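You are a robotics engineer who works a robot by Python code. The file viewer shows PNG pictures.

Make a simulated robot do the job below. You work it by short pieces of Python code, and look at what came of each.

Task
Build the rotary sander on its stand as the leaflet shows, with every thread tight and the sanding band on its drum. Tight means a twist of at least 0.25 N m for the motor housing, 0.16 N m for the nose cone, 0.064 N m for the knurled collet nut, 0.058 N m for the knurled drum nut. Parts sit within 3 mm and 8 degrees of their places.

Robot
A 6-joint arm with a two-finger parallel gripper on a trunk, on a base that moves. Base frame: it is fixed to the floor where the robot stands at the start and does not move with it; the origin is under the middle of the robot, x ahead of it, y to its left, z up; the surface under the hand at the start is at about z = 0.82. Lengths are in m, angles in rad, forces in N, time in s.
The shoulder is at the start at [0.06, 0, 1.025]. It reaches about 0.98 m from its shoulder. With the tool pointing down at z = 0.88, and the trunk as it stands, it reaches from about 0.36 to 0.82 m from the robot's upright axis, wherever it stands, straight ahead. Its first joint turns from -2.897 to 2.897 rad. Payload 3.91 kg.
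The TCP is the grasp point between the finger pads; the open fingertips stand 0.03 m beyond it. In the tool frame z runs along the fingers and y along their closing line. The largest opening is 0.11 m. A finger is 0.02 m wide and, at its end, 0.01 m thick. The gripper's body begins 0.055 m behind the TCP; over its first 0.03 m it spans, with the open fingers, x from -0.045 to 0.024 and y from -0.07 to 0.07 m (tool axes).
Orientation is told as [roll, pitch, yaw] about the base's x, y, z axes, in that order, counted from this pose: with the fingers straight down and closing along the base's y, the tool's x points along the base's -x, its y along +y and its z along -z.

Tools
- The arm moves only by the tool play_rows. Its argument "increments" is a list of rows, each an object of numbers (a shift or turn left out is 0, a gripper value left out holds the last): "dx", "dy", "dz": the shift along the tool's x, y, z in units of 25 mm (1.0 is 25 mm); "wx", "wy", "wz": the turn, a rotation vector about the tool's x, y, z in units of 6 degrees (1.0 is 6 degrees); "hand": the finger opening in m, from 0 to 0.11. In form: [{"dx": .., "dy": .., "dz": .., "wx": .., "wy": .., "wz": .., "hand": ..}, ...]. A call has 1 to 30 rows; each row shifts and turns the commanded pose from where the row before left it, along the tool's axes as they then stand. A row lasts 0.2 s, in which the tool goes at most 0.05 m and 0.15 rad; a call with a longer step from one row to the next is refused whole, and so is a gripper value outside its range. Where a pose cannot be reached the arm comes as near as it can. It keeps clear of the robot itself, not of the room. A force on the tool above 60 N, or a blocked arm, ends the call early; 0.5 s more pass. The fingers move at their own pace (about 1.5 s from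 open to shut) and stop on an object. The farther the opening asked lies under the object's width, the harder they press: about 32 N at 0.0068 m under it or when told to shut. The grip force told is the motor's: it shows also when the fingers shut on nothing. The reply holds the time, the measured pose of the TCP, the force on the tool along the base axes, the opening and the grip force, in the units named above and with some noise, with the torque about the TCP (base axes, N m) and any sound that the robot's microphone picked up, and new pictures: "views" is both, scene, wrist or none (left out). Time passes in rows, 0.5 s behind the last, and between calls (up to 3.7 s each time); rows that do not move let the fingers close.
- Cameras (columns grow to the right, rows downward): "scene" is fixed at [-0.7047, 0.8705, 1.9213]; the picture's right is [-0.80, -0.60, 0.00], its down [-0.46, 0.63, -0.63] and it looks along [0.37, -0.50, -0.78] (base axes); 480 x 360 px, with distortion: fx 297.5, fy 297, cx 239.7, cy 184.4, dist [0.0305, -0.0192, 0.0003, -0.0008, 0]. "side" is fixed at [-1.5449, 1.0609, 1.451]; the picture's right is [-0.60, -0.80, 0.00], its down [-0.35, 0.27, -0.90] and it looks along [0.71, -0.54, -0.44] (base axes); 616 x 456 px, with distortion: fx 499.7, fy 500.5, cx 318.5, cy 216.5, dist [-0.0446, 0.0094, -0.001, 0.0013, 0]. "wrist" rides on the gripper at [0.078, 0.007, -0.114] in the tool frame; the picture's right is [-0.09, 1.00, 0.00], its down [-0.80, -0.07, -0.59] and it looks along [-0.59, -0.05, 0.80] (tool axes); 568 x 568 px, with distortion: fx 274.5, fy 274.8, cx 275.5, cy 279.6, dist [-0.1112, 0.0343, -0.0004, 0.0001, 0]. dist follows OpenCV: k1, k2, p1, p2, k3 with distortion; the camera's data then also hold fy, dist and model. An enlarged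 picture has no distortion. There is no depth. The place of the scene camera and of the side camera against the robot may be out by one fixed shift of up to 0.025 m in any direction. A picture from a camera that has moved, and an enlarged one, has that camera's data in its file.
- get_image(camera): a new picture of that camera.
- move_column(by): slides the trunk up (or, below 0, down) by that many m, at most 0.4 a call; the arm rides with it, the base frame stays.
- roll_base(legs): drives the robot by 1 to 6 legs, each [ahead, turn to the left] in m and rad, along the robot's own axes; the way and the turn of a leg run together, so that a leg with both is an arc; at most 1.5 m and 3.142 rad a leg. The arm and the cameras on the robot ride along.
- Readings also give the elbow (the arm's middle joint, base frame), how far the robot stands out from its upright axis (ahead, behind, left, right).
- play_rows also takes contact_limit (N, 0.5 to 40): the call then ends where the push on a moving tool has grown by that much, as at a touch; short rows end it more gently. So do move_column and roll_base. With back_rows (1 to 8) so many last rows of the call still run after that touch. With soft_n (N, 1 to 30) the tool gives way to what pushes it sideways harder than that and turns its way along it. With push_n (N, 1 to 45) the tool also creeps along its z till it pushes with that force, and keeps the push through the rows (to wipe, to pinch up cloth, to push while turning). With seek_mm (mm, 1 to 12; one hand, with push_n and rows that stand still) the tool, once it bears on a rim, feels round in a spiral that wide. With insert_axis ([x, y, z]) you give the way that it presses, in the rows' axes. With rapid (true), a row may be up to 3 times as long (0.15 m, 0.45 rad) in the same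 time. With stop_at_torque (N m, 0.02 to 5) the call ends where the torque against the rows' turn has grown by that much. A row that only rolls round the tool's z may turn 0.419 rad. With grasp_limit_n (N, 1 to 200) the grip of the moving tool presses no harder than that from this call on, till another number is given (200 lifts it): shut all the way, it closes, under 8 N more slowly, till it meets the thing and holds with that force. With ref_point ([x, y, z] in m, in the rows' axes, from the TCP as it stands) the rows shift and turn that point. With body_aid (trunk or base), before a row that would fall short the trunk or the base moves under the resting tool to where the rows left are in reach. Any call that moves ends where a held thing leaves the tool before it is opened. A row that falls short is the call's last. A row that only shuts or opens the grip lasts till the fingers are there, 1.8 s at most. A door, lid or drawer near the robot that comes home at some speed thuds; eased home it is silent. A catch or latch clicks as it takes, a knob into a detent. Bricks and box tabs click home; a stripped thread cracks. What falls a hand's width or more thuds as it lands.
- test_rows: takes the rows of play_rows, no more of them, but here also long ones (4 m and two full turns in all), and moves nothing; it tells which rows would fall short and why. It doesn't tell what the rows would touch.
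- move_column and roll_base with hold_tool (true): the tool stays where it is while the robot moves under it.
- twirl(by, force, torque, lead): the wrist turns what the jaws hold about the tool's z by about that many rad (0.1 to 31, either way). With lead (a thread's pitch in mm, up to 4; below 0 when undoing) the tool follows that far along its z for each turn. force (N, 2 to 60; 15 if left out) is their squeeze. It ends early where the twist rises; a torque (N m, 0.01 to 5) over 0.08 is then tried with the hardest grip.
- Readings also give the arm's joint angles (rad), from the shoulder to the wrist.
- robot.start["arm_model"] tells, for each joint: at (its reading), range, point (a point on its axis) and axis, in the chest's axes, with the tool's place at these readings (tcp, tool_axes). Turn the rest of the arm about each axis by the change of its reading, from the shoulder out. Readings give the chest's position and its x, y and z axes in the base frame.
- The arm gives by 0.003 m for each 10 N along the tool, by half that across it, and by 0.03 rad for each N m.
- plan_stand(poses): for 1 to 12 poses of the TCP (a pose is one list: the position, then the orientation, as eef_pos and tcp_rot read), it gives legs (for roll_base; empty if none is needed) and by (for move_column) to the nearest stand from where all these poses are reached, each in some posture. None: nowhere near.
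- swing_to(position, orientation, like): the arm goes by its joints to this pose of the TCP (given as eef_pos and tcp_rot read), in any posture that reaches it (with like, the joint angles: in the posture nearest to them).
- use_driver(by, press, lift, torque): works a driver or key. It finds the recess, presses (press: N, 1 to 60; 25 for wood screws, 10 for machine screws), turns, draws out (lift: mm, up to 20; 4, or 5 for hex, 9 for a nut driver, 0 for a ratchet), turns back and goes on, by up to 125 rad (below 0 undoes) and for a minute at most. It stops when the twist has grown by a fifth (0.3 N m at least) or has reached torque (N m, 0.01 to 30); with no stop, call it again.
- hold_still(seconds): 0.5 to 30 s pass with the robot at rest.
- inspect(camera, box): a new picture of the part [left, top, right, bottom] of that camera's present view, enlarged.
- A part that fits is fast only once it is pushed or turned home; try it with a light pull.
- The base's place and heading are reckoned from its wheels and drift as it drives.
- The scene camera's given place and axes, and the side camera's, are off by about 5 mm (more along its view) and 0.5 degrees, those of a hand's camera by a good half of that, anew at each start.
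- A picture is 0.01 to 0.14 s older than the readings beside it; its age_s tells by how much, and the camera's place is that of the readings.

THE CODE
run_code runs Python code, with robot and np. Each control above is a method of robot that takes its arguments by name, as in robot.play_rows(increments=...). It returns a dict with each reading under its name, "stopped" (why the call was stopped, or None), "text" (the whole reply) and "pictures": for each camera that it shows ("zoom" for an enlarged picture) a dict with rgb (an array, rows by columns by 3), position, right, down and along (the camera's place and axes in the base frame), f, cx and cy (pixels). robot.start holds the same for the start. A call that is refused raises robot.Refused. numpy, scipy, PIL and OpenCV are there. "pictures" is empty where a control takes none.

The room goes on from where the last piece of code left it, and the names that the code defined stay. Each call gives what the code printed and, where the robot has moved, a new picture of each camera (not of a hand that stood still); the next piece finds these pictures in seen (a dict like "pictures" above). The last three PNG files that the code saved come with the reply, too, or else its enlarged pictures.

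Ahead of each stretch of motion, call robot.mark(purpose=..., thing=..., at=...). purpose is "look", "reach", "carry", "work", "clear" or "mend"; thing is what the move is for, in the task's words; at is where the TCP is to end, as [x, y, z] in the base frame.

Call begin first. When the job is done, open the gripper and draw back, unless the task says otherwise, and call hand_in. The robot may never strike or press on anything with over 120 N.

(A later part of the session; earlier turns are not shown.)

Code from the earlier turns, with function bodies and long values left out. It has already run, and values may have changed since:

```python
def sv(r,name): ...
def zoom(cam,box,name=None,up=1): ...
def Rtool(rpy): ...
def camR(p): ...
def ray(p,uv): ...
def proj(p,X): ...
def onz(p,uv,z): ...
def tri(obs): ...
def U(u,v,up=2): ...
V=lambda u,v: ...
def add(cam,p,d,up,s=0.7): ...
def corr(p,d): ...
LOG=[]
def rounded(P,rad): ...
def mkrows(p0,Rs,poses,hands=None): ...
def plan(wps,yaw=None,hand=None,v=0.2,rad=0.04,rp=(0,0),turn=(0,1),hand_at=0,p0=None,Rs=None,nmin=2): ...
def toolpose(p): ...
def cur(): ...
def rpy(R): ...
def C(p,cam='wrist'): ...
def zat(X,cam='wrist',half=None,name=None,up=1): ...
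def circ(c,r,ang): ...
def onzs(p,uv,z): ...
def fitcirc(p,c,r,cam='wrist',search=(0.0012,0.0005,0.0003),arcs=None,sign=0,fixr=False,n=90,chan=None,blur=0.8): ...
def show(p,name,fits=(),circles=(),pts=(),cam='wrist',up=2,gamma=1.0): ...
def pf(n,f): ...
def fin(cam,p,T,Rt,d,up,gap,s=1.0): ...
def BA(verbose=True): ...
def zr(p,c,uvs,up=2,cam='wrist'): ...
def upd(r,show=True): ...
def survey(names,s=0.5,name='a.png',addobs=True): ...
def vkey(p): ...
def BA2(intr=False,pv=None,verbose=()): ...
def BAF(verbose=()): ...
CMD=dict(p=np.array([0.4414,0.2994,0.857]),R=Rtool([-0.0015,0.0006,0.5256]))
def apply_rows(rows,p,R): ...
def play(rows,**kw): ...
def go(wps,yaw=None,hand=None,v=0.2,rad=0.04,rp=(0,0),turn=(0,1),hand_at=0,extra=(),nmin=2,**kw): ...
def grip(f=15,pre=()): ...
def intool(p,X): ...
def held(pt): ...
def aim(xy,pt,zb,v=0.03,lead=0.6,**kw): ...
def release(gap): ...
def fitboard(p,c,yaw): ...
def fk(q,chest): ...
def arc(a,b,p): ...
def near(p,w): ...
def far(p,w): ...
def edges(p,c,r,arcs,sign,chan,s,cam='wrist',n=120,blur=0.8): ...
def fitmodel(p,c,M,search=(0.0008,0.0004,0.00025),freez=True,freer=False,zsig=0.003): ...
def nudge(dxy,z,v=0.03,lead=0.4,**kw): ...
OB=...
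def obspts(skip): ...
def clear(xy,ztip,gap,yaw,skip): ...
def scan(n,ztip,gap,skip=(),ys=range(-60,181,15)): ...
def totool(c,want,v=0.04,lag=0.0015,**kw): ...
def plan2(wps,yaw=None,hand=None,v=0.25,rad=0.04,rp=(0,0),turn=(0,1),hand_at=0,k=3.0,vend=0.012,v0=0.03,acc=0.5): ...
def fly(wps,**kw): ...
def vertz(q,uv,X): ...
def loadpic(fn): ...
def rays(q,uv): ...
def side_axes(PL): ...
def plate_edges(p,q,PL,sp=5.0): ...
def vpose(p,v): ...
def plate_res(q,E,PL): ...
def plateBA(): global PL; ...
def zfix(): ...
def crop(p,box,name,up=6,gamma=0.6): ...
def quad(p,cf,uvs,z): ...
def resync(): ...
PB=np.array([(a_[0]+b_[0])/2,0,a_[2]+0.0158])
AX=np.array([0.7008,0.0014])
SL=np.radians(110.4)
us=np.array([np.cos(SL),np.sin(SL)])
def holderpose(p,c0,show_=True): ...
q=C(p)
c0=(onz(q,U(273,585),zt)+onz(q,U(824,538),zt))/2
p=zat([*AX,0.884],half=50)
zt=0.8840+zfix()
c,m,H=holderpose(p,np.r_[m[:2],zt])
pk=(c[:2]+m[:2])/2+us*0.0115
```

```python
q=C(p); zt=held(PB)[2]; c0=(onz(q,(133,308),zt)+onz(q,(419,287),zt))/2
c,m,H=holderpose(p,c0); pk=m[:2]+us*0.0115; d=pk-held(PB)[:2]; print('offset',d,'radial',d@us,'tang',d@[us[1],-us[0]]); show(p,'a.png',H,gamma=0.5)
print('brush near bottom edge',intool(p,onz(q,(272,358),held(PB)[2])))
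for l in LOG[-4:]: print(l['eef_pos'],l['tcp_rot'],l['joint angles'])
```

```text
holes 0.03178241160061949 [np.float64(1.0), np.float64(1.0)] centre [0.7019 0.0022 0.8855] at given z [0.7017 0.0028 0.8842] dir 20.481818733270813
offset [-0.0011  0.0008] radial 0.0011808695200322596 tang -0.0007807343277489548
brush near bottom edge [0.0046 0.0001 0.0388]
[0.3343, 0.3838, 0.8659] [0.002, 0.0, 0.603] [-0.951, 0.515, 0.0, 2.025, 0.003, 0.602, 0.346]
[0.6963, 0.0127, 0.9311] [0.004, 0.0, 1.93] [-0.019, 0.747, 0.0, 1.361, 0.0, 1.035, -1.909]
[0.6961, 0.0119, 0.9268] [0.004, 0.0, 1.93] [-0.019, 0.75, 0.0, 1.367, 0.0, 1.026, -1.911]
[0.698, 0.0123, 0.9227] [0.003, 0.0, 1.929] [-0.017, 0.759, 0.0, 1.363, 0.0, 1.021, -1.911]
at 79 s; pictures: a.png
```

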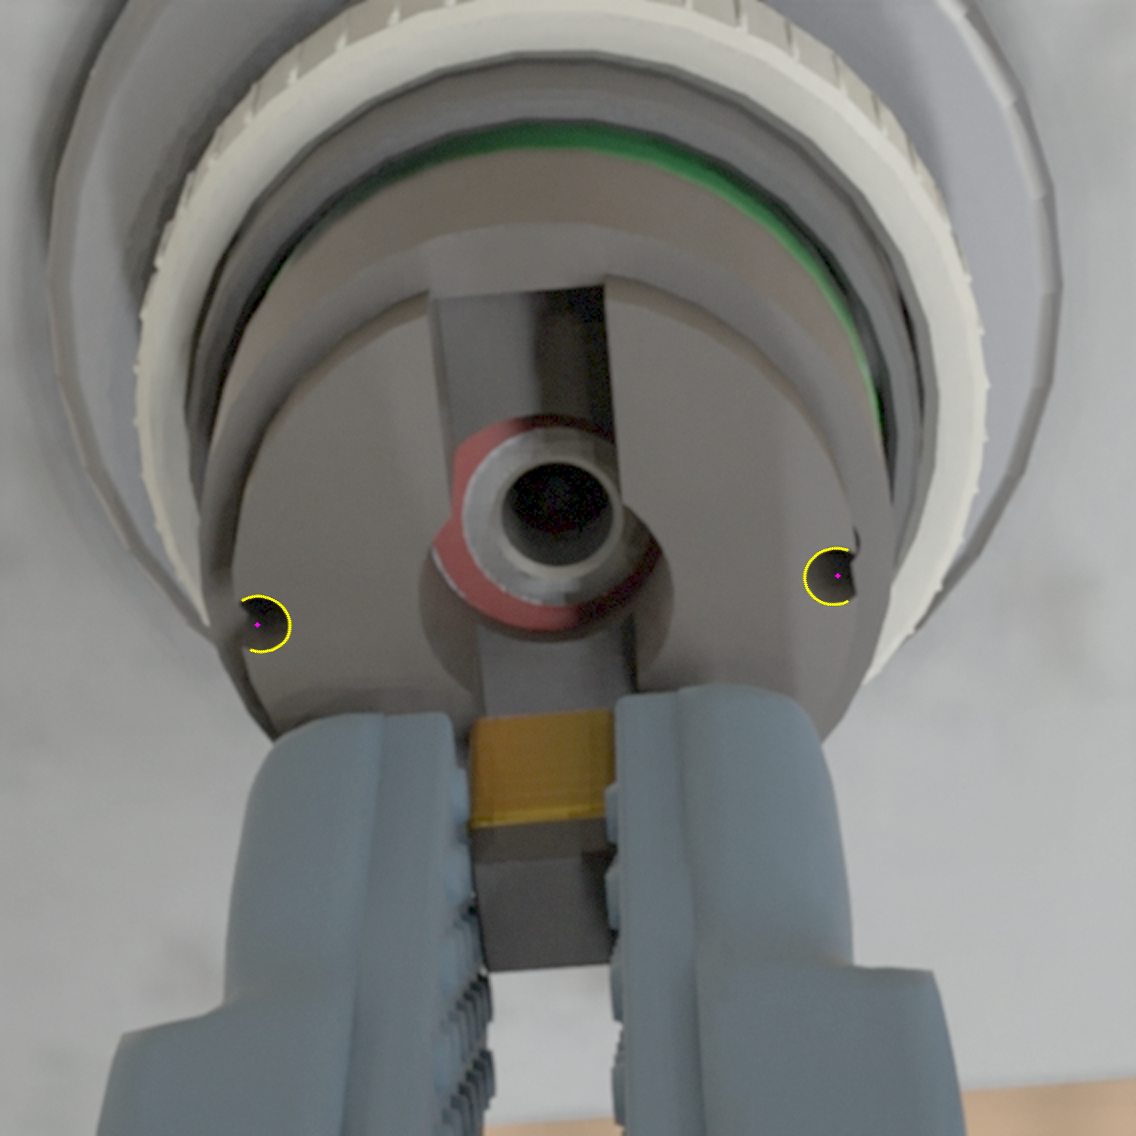

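```python
def slide(dxy,dz1,dz2,n=4,v=0.008,limit=4,**kw):
    """slide sideways by dxy while sinking dz1, then go on down by dz2"""
    p0=CMD['p']; R=CMD['R']; P=[p0+np.array([dxy[0],dxy[1],-dz1])*(i+1)/n for i in range(n)]; m=max(1,int(np.ceil(dz2/v/0.2))); P+=[P[n-1]+np.array([0,0,-dz2])*(i+1)/m for i in range(m)]
    return play(mkrows(p0,R,[(x,R) for x in P]),contact_limit=limit,**kw)
robot.mark(purpose='carry',thing='first carbon brush',at=[0.6975,0.0145,0.914])
r=slide([-0.0012,0.0006],0.0005,0.011,limit=3.5)
p=zat([*AX,0.884],half=50); zt=0.8843+zfix(); show(p,'a.png',gamma=0.5,up=1); zat([*AX,0.885],'side',half=16,name='b.png',up=2); print(held(PB))
```

```text
t 81.6 TCP [0.6971 0.0125 0.9135] rpy [ 0.0018 -0.001   1.9292] | eef [0.6967, 0.0117, 0.9141] F [-0.5, -0.7, 1.3] T [0.01, -0.01, 0.02] gap 0.0074 grip 15.6 stop stopped in row 11: the force on the tool changed by as much as was asked; the commanded pose now lies on the row's line, as far along as the tool got
  >> stopped in row 11: the force on the tool changed by as much as was asked; the commanded pose now lies on the row's line, as far along as the tool got
   err mm [ 1.8372 -0.5665  0.    ] cmd rpy [0.     0.     1.9268]
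[0.6974 0.0113 0.8747]
at 82 s; pictures: scene, wrist, side, a.png, b.png
```

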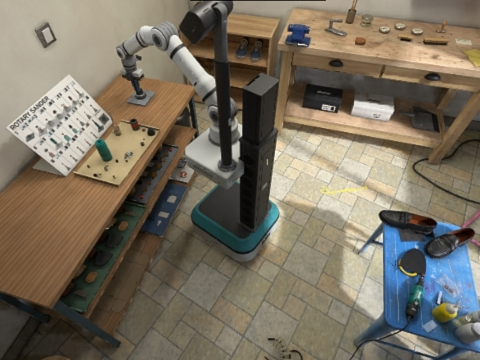

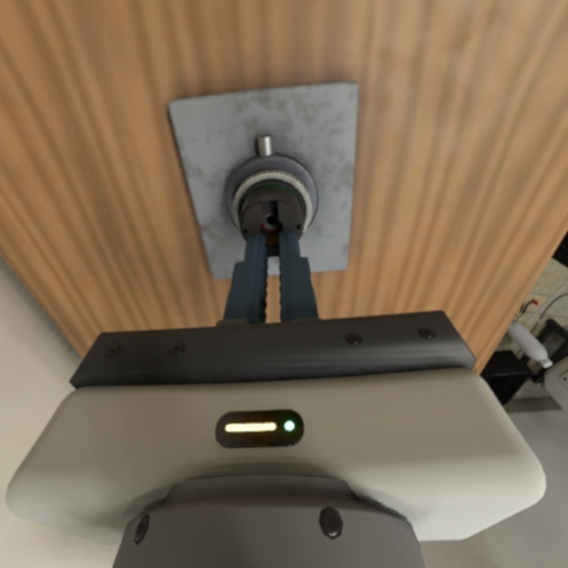

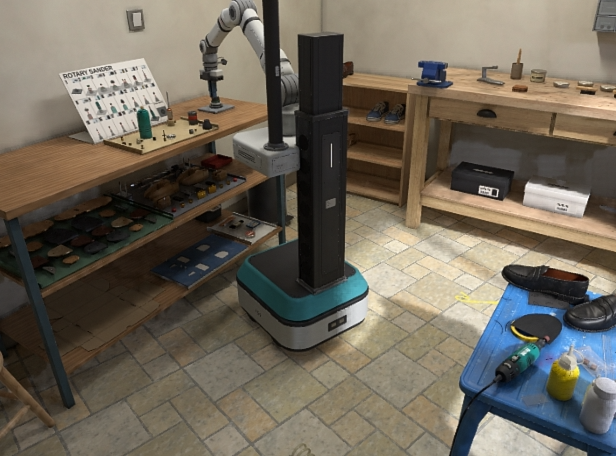

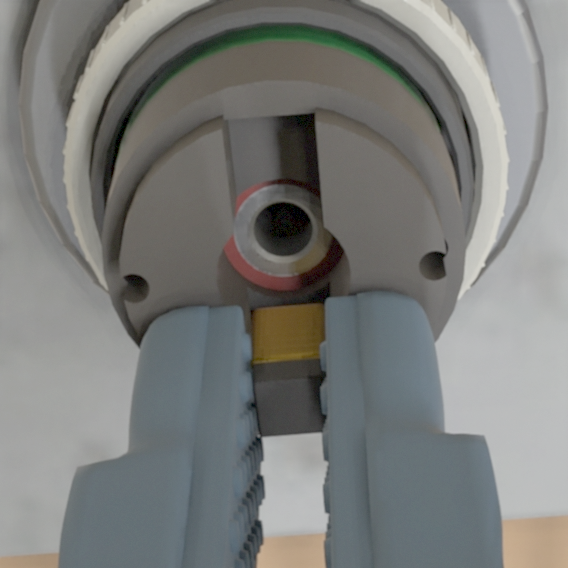

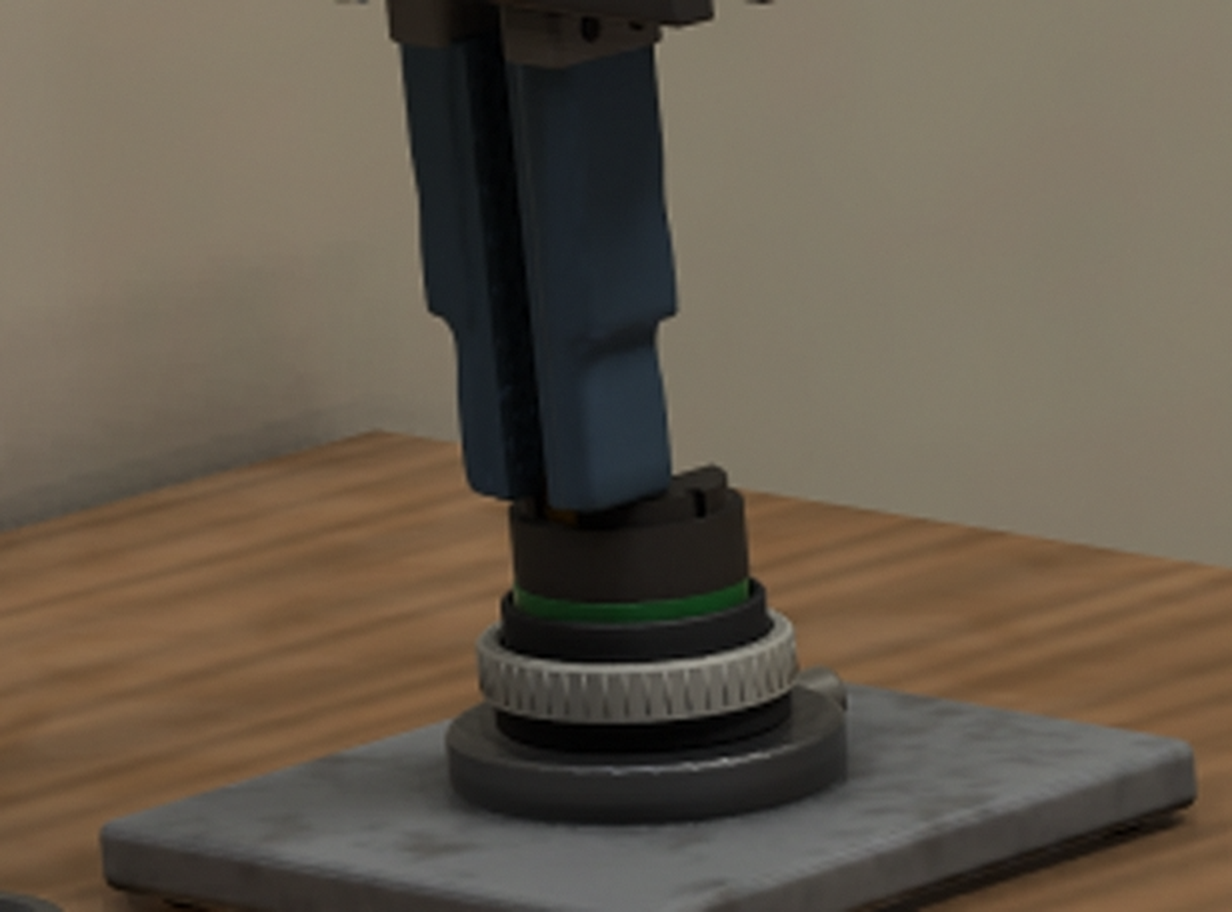

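```python
OB.pop('brush1')
robot.mark(purpose='clear',thing='first carbon brush',at=[0.697,0.0125,0.95])
release(0.017); resync()
bx,by=0.4700,0.5368
robot.mark(purpose='reach',thing='second carbon brush',at=[bx,by,0.8665])
r=fly([[CMD['p'][0],CMD['p'][1],0.98],[0.58,0.23,1.035],[bx-0.001,by+0.0005,1.02],[bx-0.001,by+0.0005,0.884]],yaw=np.radians(92.5),turn=(0.1,0.7))
pb1=zat([bx,by,0.84]); c1=crop(pb1,(184,184,384,384),'a.png',up=5); zat([*AX,0.885],'side',half=16,name='b.png',up=2);
```

```text
t 82.2 TCP [0.6965 0.0116 0.9137] rpy [ 0.0029 -0.0008  1.9291] | eef [0.6941, 0.0108, 0.9135] F [-1.6, 0.9, 1.3] T [0.01, 0.0, 0.0] gap 0.0174 grip 0.1 stop None
  >> mean force: [-0.16, -0.11, 1.24]
   err mm [ 1.2356 -1.4285  0.2778] cmd rpy [0.     0.     1.9268]
20 rows
t 86.6 TCP [0.4686 0.5371 0.8844] rpy [-0.0001  0.0018  1.6171] | eef [0.468, 0.5348, 0.8861] F [-0.3, 0.7, 0.0] T [0.01, -0.03, 0.0] gap 0.0175 grip 0.0 stop None
   err mm [-0.4168 -0.1688  0.3611] cmd rpy [0.     0.     1.6144]
at 87 s; pictures: scene, wrist, side, a.png, b.png
```

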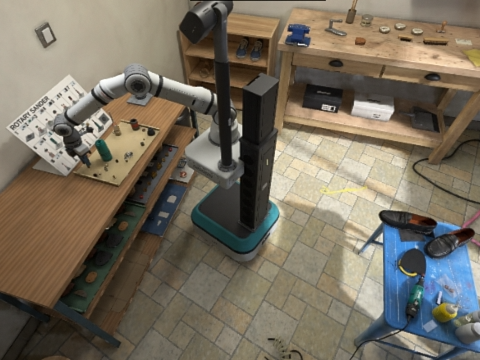

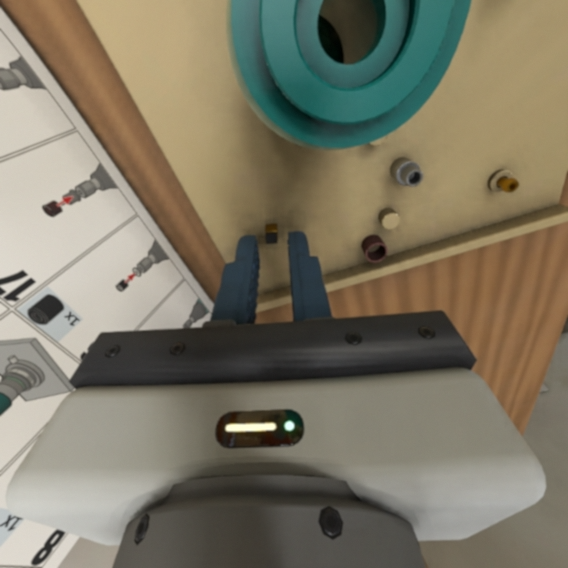

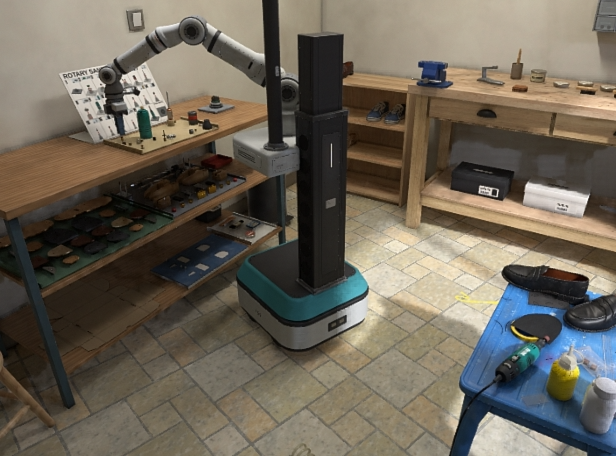

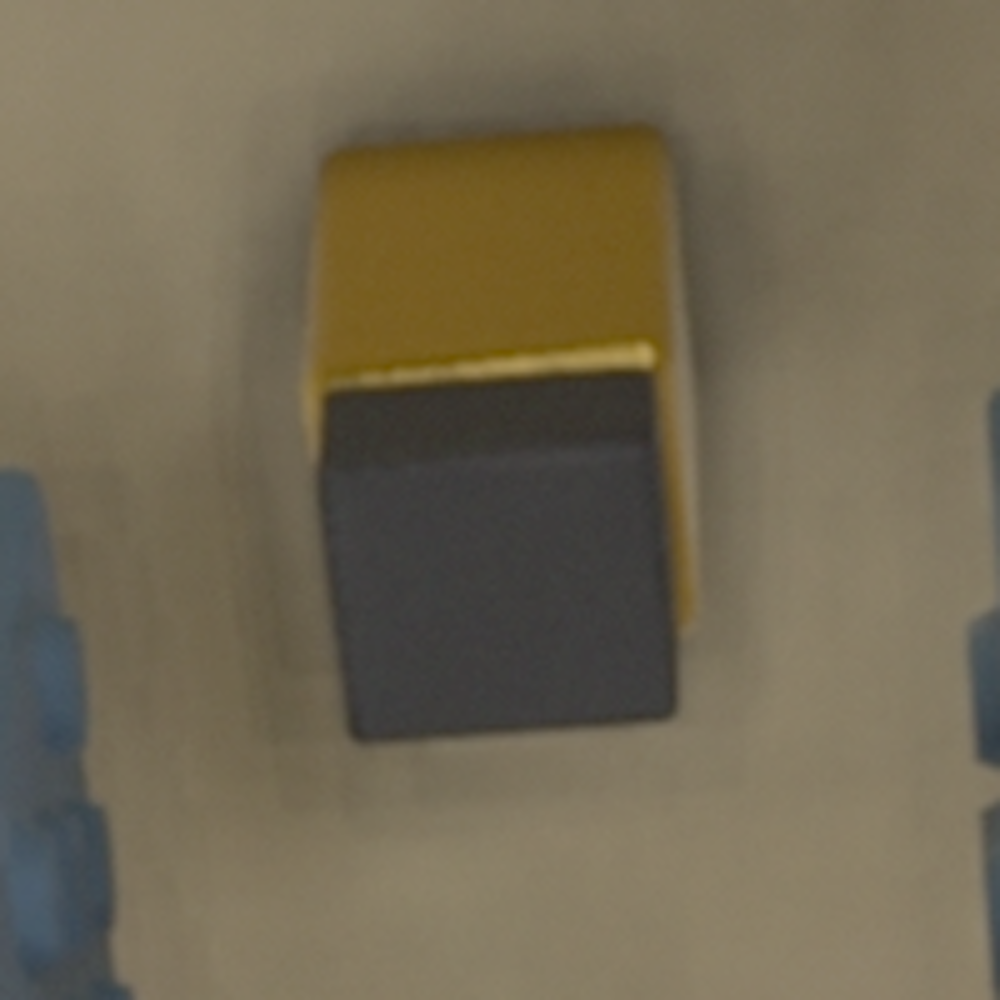

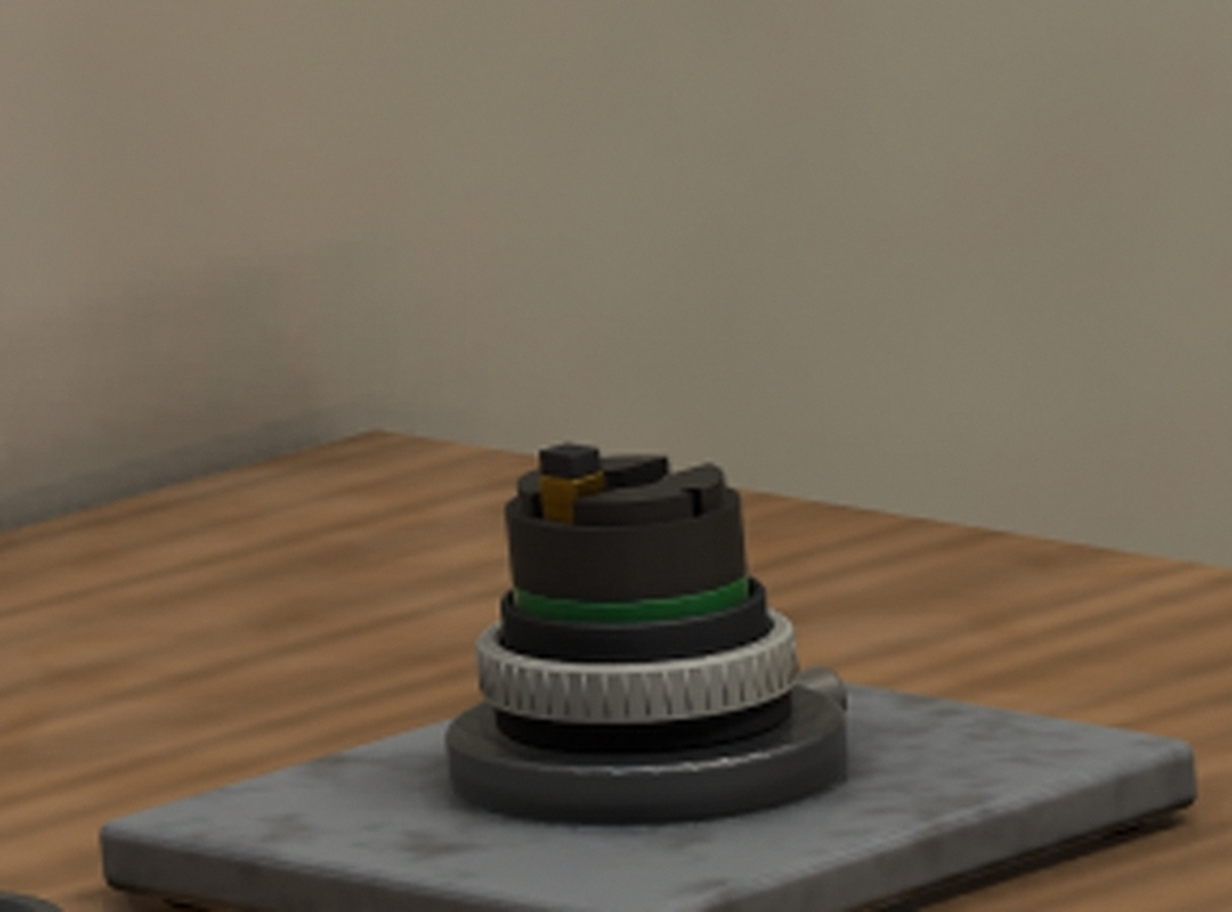

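```python
X=quad(pb1,c1,[(321,468),(655,443),(680,718),(350,746)],0.8428+zfix()); cb=np.mean(X,0); print(intool(pb1,cb))
r=totool(cb,[0,0,0.0238],lag=0.0012)
r=grip(10)
pb1=zat(held([0,0,0.027])); c1=crop(pb1,(184,184,384,384),'a.png',up=5); print(zfix())
```

```text
centre [0.4699 0.5376 0.8421] ['6.84 mm -88.4 deg', '7.24 mm -177.8 deg', '6.74 mm 92.3 deg', '7.32 mm 2.9 deg']
[-0.0005 -0.0014  0.0422]
move mm [  1.342    0.5    -18.4306]
t 87.8 TCP [0.4714 0.5384 0.8645] rpy [0.001  0.0012 1.6183] | eef [0.4699, 0.5357, 0.8658] F [0.7, 0.0, 0.5] T [0.01, -0.03, -0.02] gap 0.0175 grip 0.0 stop None
   err mm [ 1.0133  0.5963 -0.2312] cmd rpy [0.     0.     1.6144]
t 89.0 TCP [0.4717 0.5386 0.8649] rpy [0.0015 0.0017 1.6185] | eef [0.4703, 0.5359, 0.8662] F [0.0, -0.3, 0.1] T [-0.02, -0.02, 0.01] gap 0.0071 grip 23.2 stop None
  >> mean force: [0.19, -0.04, 0.01]
   err mm [1.3467 0.8408 0.1291] cmd rpy [0.     0.     1.6144]
-0.00047020957504756433
at 89 s; pictures: scene, wrist, side, a.png
```

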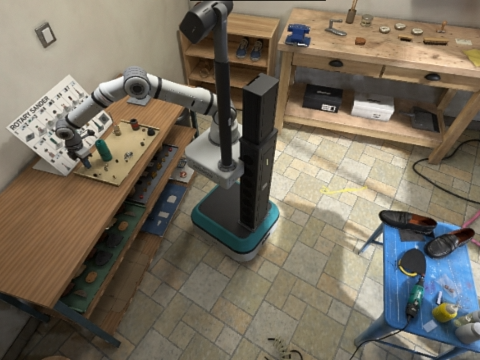

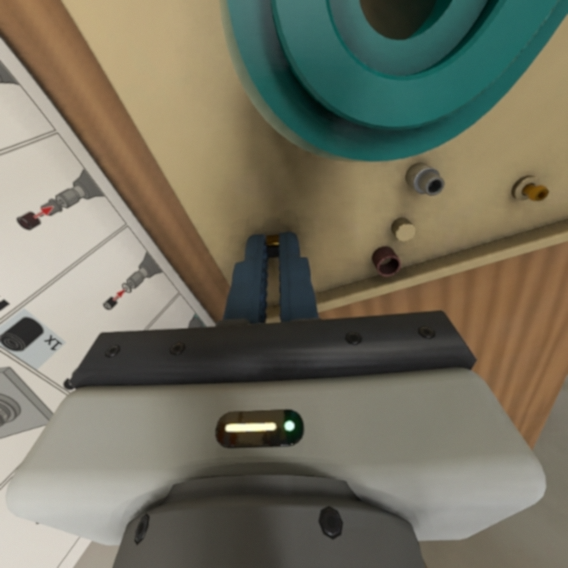

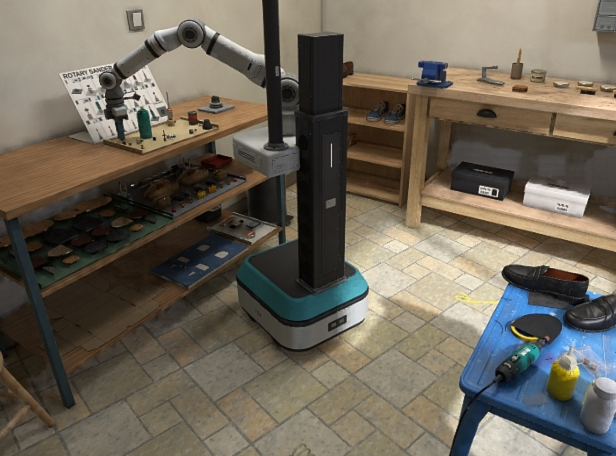

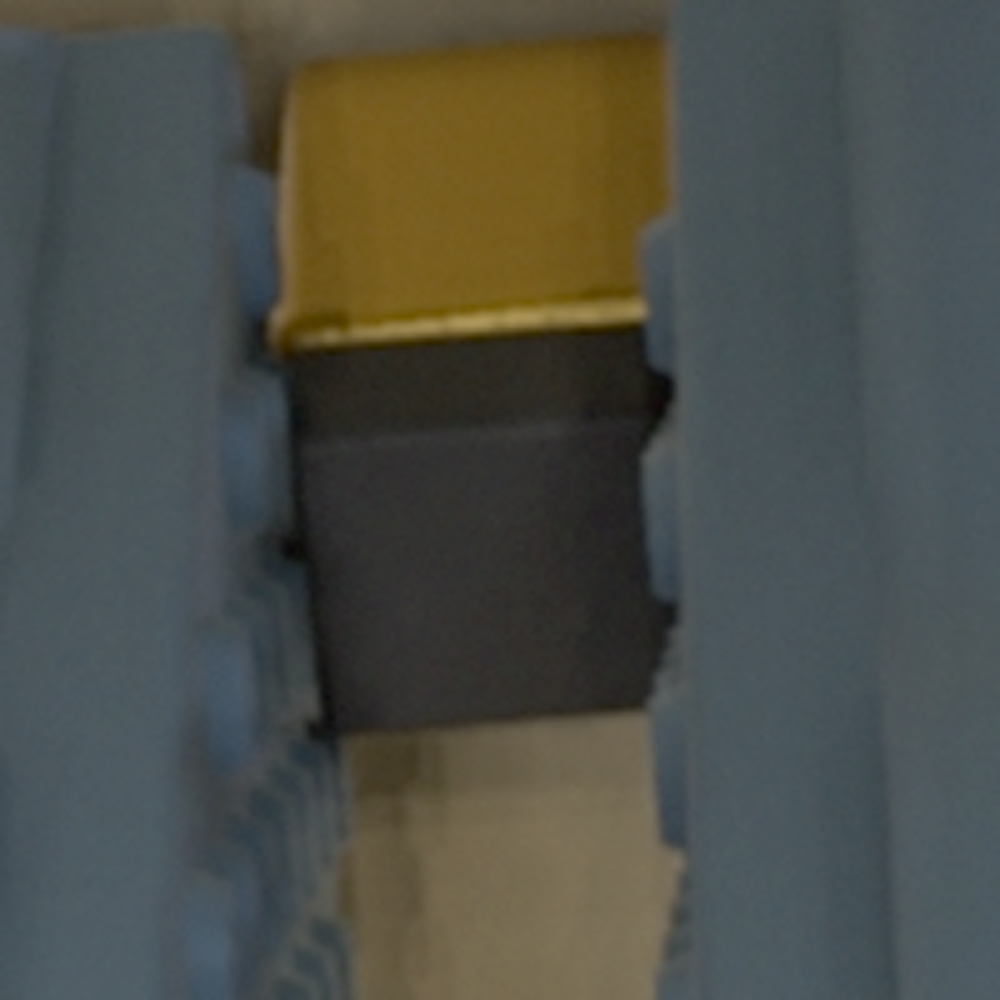

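```python
OB.pop('brush2')
q=C(pb1); zt=0.8428+zfix()
a_,b_,c_=[intool(pb1,onz(q,c1(*uv),z)) for uv,z in[((470,433),zt),((508,724),zt),((480,48),zt-0.0158)]]; print(a_,b_,c_)
PB=np.array([(a_[0]+b_[0])/2,0,a_[2]+0.0158]); print(PB)
HC=np.array([0.7020,0.0013]); tg=HC-us*0.0116+us*PB[0]+[-0.0017,0.0002]
robot.mark(purpose='carry',thing='second carbon brush',at=[*tg,0.914])
r=fly([[CMD['p'][0],CMD['p'][1],1.025],[0.58,0.25,1.035],[*tg,0.99],[*tg,0.9255]],yaw=SL,turn=(0.2,0.85),vend=0.008)
p=zat([*AX,0.884],half=50); show(p,'a.png',gamma=0.5); zat([*AX,0.885],'side',half=16,name='b.png',up=2); print(held(PB),zfix())
```

```text
[ 0.0044 -0.0001  0.0225] [-0.0023  0.      0.0225] [ 0.0045 -0.      0.0383]
[0.001  0.     0.0383]
22 rows
t 93.9 TCP [ 0.705  -0.008   0.9263] rpy [ 0.0023 -0.0022  1.9262] | eef [0.704, -0.0103, 0.9264] F [0.4, -0.3, 0.1] T [-0.07, 0.02, 0.03] gap 0.0071 grip 23.7 stop None
   err mm [0.9878 0.3743 0.7525] cmd rpy [0.     0.     1.9268]
[ 0.7052 -0.009   0.8879] 0.00012626151606309755
at 94 s; pictures: scene, wrist, side, a.png, b.png
```

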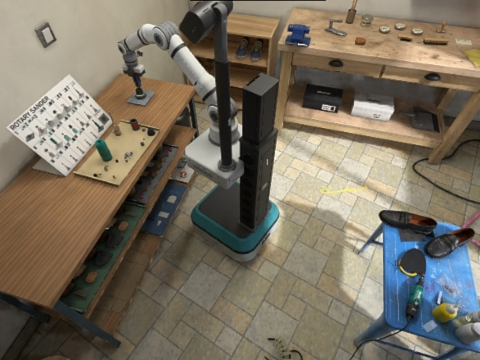

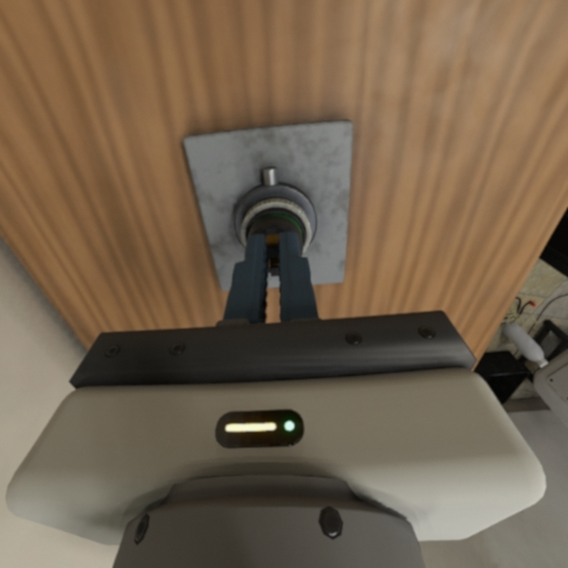

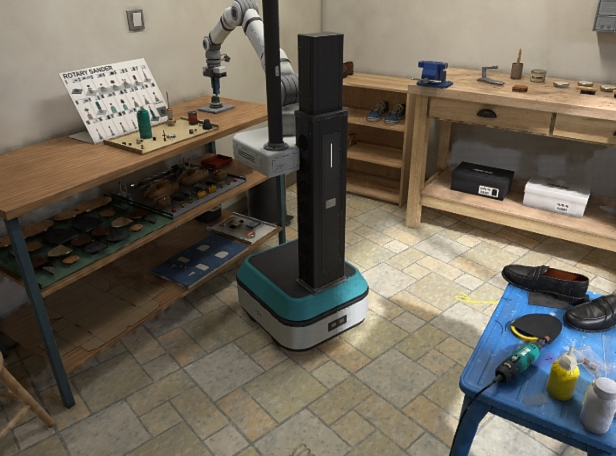

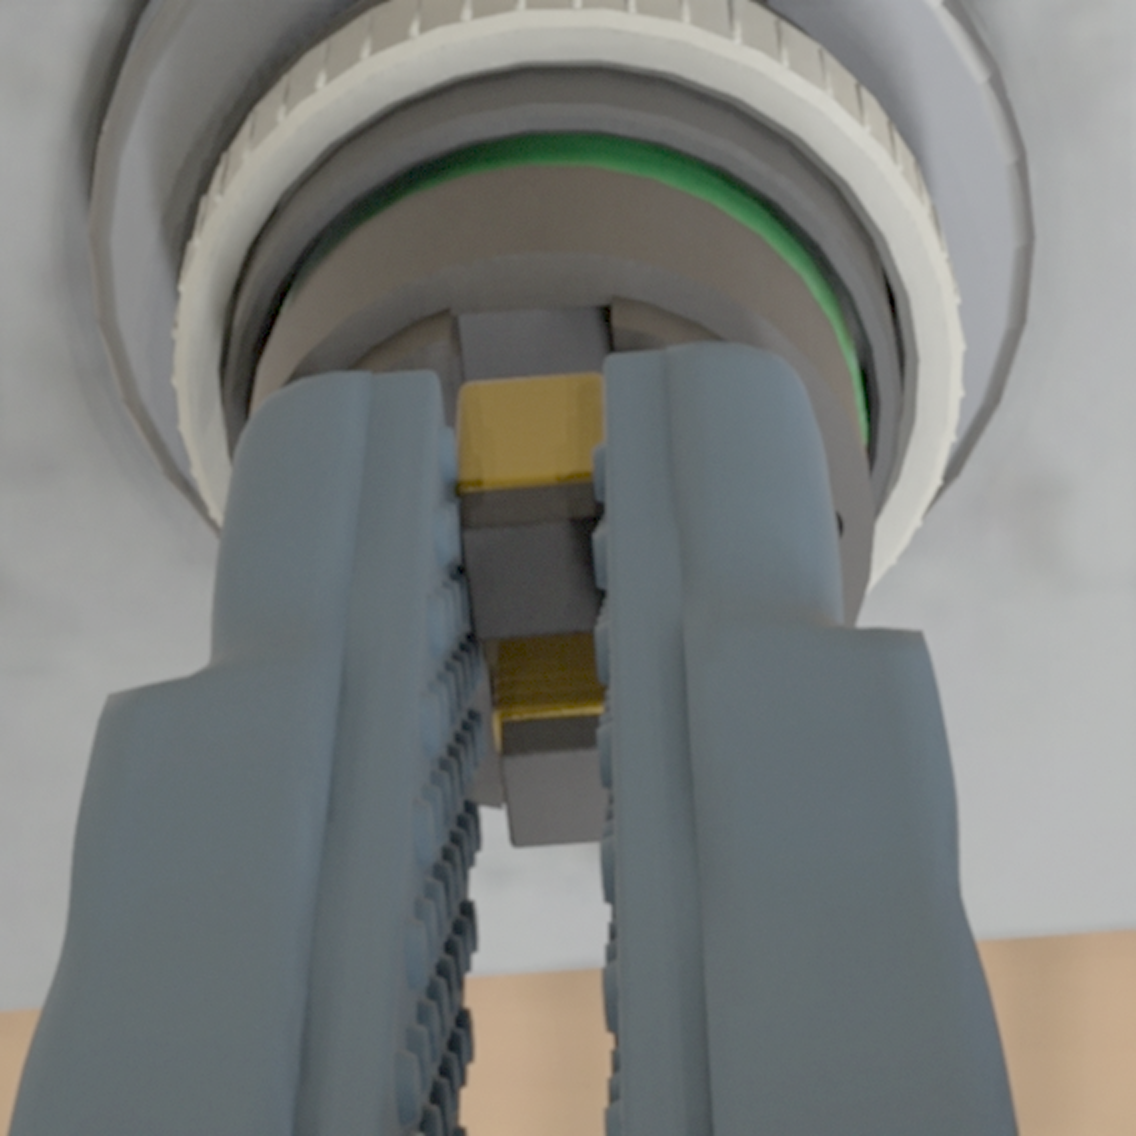

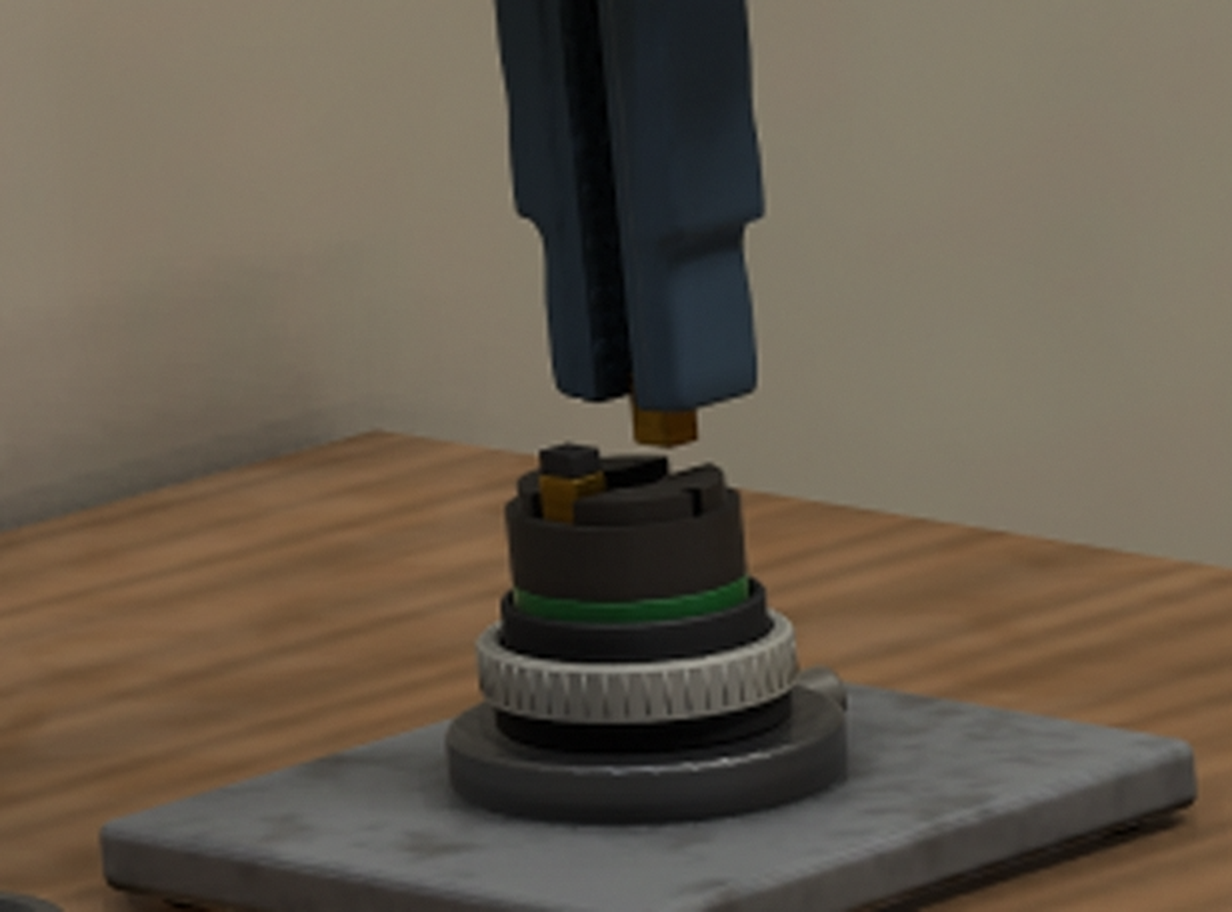

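```python
q=C(p); zt=0.8840+zfix(); un=np.array([us[1],-us[0]]); hb=held(PB)
for nm,uv,z in[('top L',(448,340),zt),('top R',(612,331),zt),('wall L',(452,315),zt-0.004),('wall R',(610,306),zt-0.004),('brush L',(459,385),hb[2]),('brush R',(604,372),hb[2])]:
    x=onz(q,U(*uv),z)-hb; print(nm,'along slot %.2f across %.2f'%(1000*x[:2]@us,1000*x[:2]@un))
```

```text
top L along slot -4.41 across 4.64
top R along slot -4.11 across -4.57
wall L along slot -3.96 across 4.57
wall R along slot -3.69 across -4.49
brush L along slot -3.51 across 4.03
brush R along slot -3.56 across -4.03
at 94 s; pictures: none, as the robot has not moved
```

```python
p0=CMD['p'].copy()
r=go([p0+[0,0,-0.005],p0+[*(us*0.0004),-0.0065],p0+[*(us*0.0004),-0.017]],v=0.011,rad=0.001,contact_limit=3.5)
p=zat([*AX,0.884],half=50); show(p,'a.png',gamma=0.5,up=1); zat([*AX,0.885],'side',half=16,name='b.png',up=2); print(held(PB),zfix())
```

```text
t 96.4 TCP [ 0.7046 -0.007   0.9134] rpy [ 0.0015 -0.004   1.9267] | eef [0.7036, -0.0094, 0.9139] F [-0.6, -0.3, 0.5] T [0.0, 0.01, 0.02] gap 0.0071 grip 22.9 stop stopped in row 10: the force on the tool changed by as much as was asked; the commanded pose now lies on the row's line, as far along as the tool got
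  >> stopped in row 10: the force on the tool changed by as much as was asked; the commanded pose now lies on the row's line, as far along as the tool got
   err mm [0.8  1.02 0.  ] cmd rpy [0.     0.     1.9268]
[ 0.7049 -0.0079  0.8751] -4.7753106337256046e-05
at 96 s; pictures: scene, wrist, side, a.png, b.png
```

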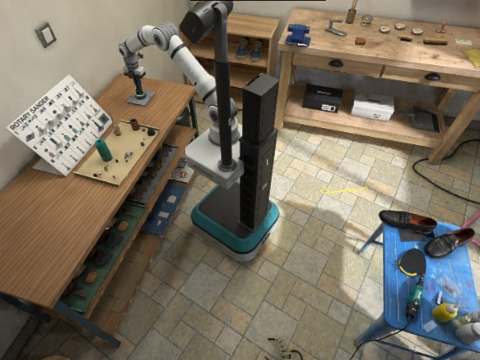

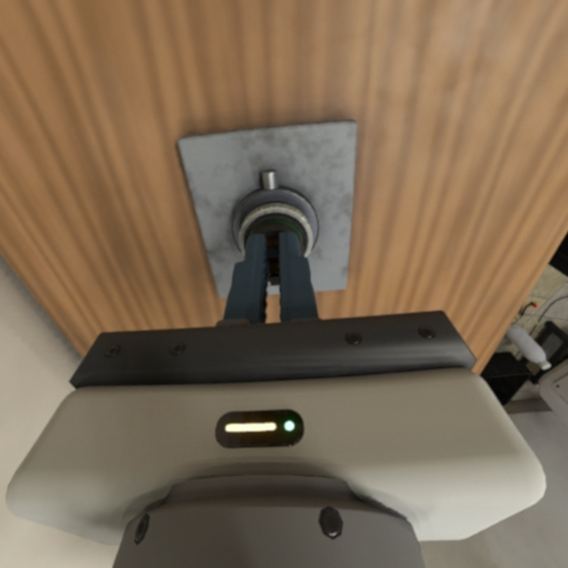

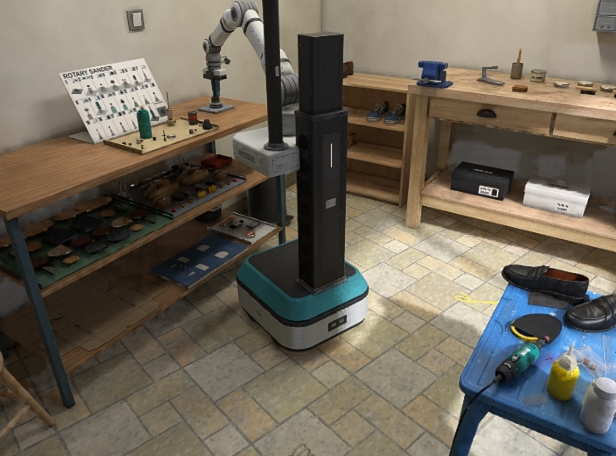

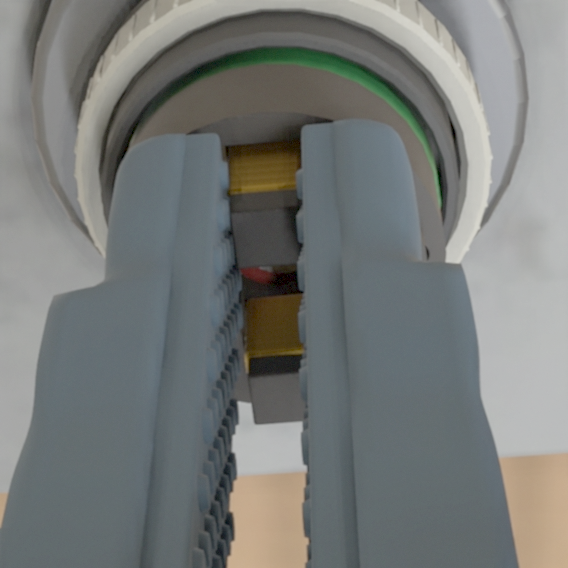

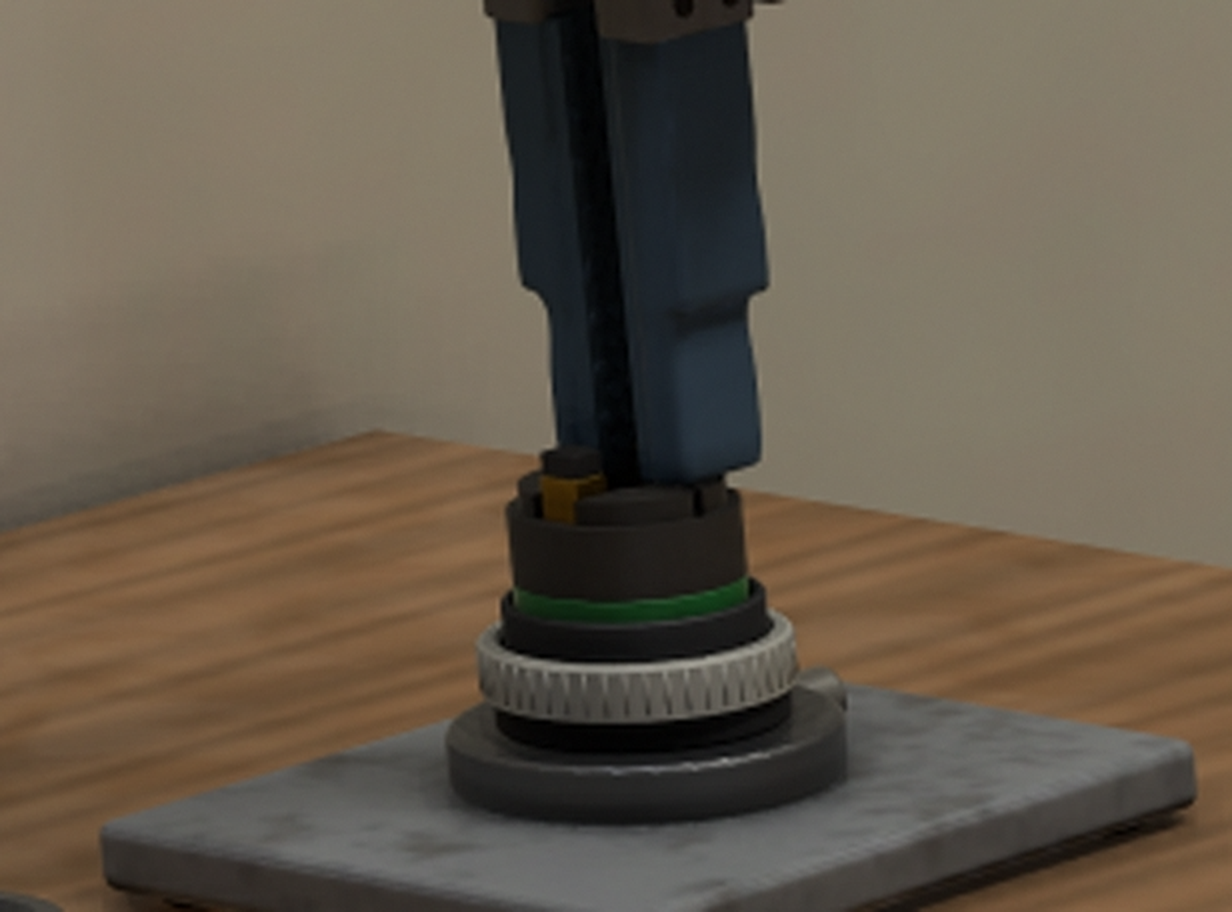

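```python
robot.mark(purpose='clear',thing='second carbon brush',at=[0.7045,-0.008,0.95])
release(0.017); resync()
sx,sy=0.5100,0.2102
robot.mark(purpose='reach',thing='stator',at=[sx,sy,0.888])
r=fly([[CMD['p'][0],CMD['p'][1],0.965],[sx,sy,0.965],[sx,sy,0.925]],yaw=np.radians(20),hand=0.052,hand_at=0.1,turn=(0.08,0.9),vend=0.03)
p=zat([sx,sy,0.865],half=62); show(p,'a.png',gamma=0.6); zat([*AX,0.885],'side',half=16,name='b.png',up=2); print(zfix())
```

```text
t 96.9 TCP [ 0.706  -0.0076  0.9132] rpy [ 0.0009 -0.0019  1.9279] | eef [0.7047, -0.0092, 0.9141] F [0.4, -0.3, 0.8] T [-0.02, 0.02, -0.05] gap 0.0171 grip 0.1 stop None
  >> mean force: [0.07, 0.24, 1.01]
   err mm [ 2.1605  0.3973 -0.1595] cmd rpy [0.     0.     1.9268]
16 rows
t 100.5 TCP [0.5116 0.2103 0.9249] rpy [0.0016 0.0004 0.3532] | eef [0.5106, 0.209, 0.9259] F [-0.2, -0.6, 0.1] T [-0.03, -0.01, 0.0] gap 0.0522 grip 0.1 stop None
   err mm [ 1.5537  0.0816 -0.1454] cmd rpy [0.     0.     0.3491]
-0.00032269464097905987
at 101 s; pictures: scene, wrist, side, a.png, b.png
```

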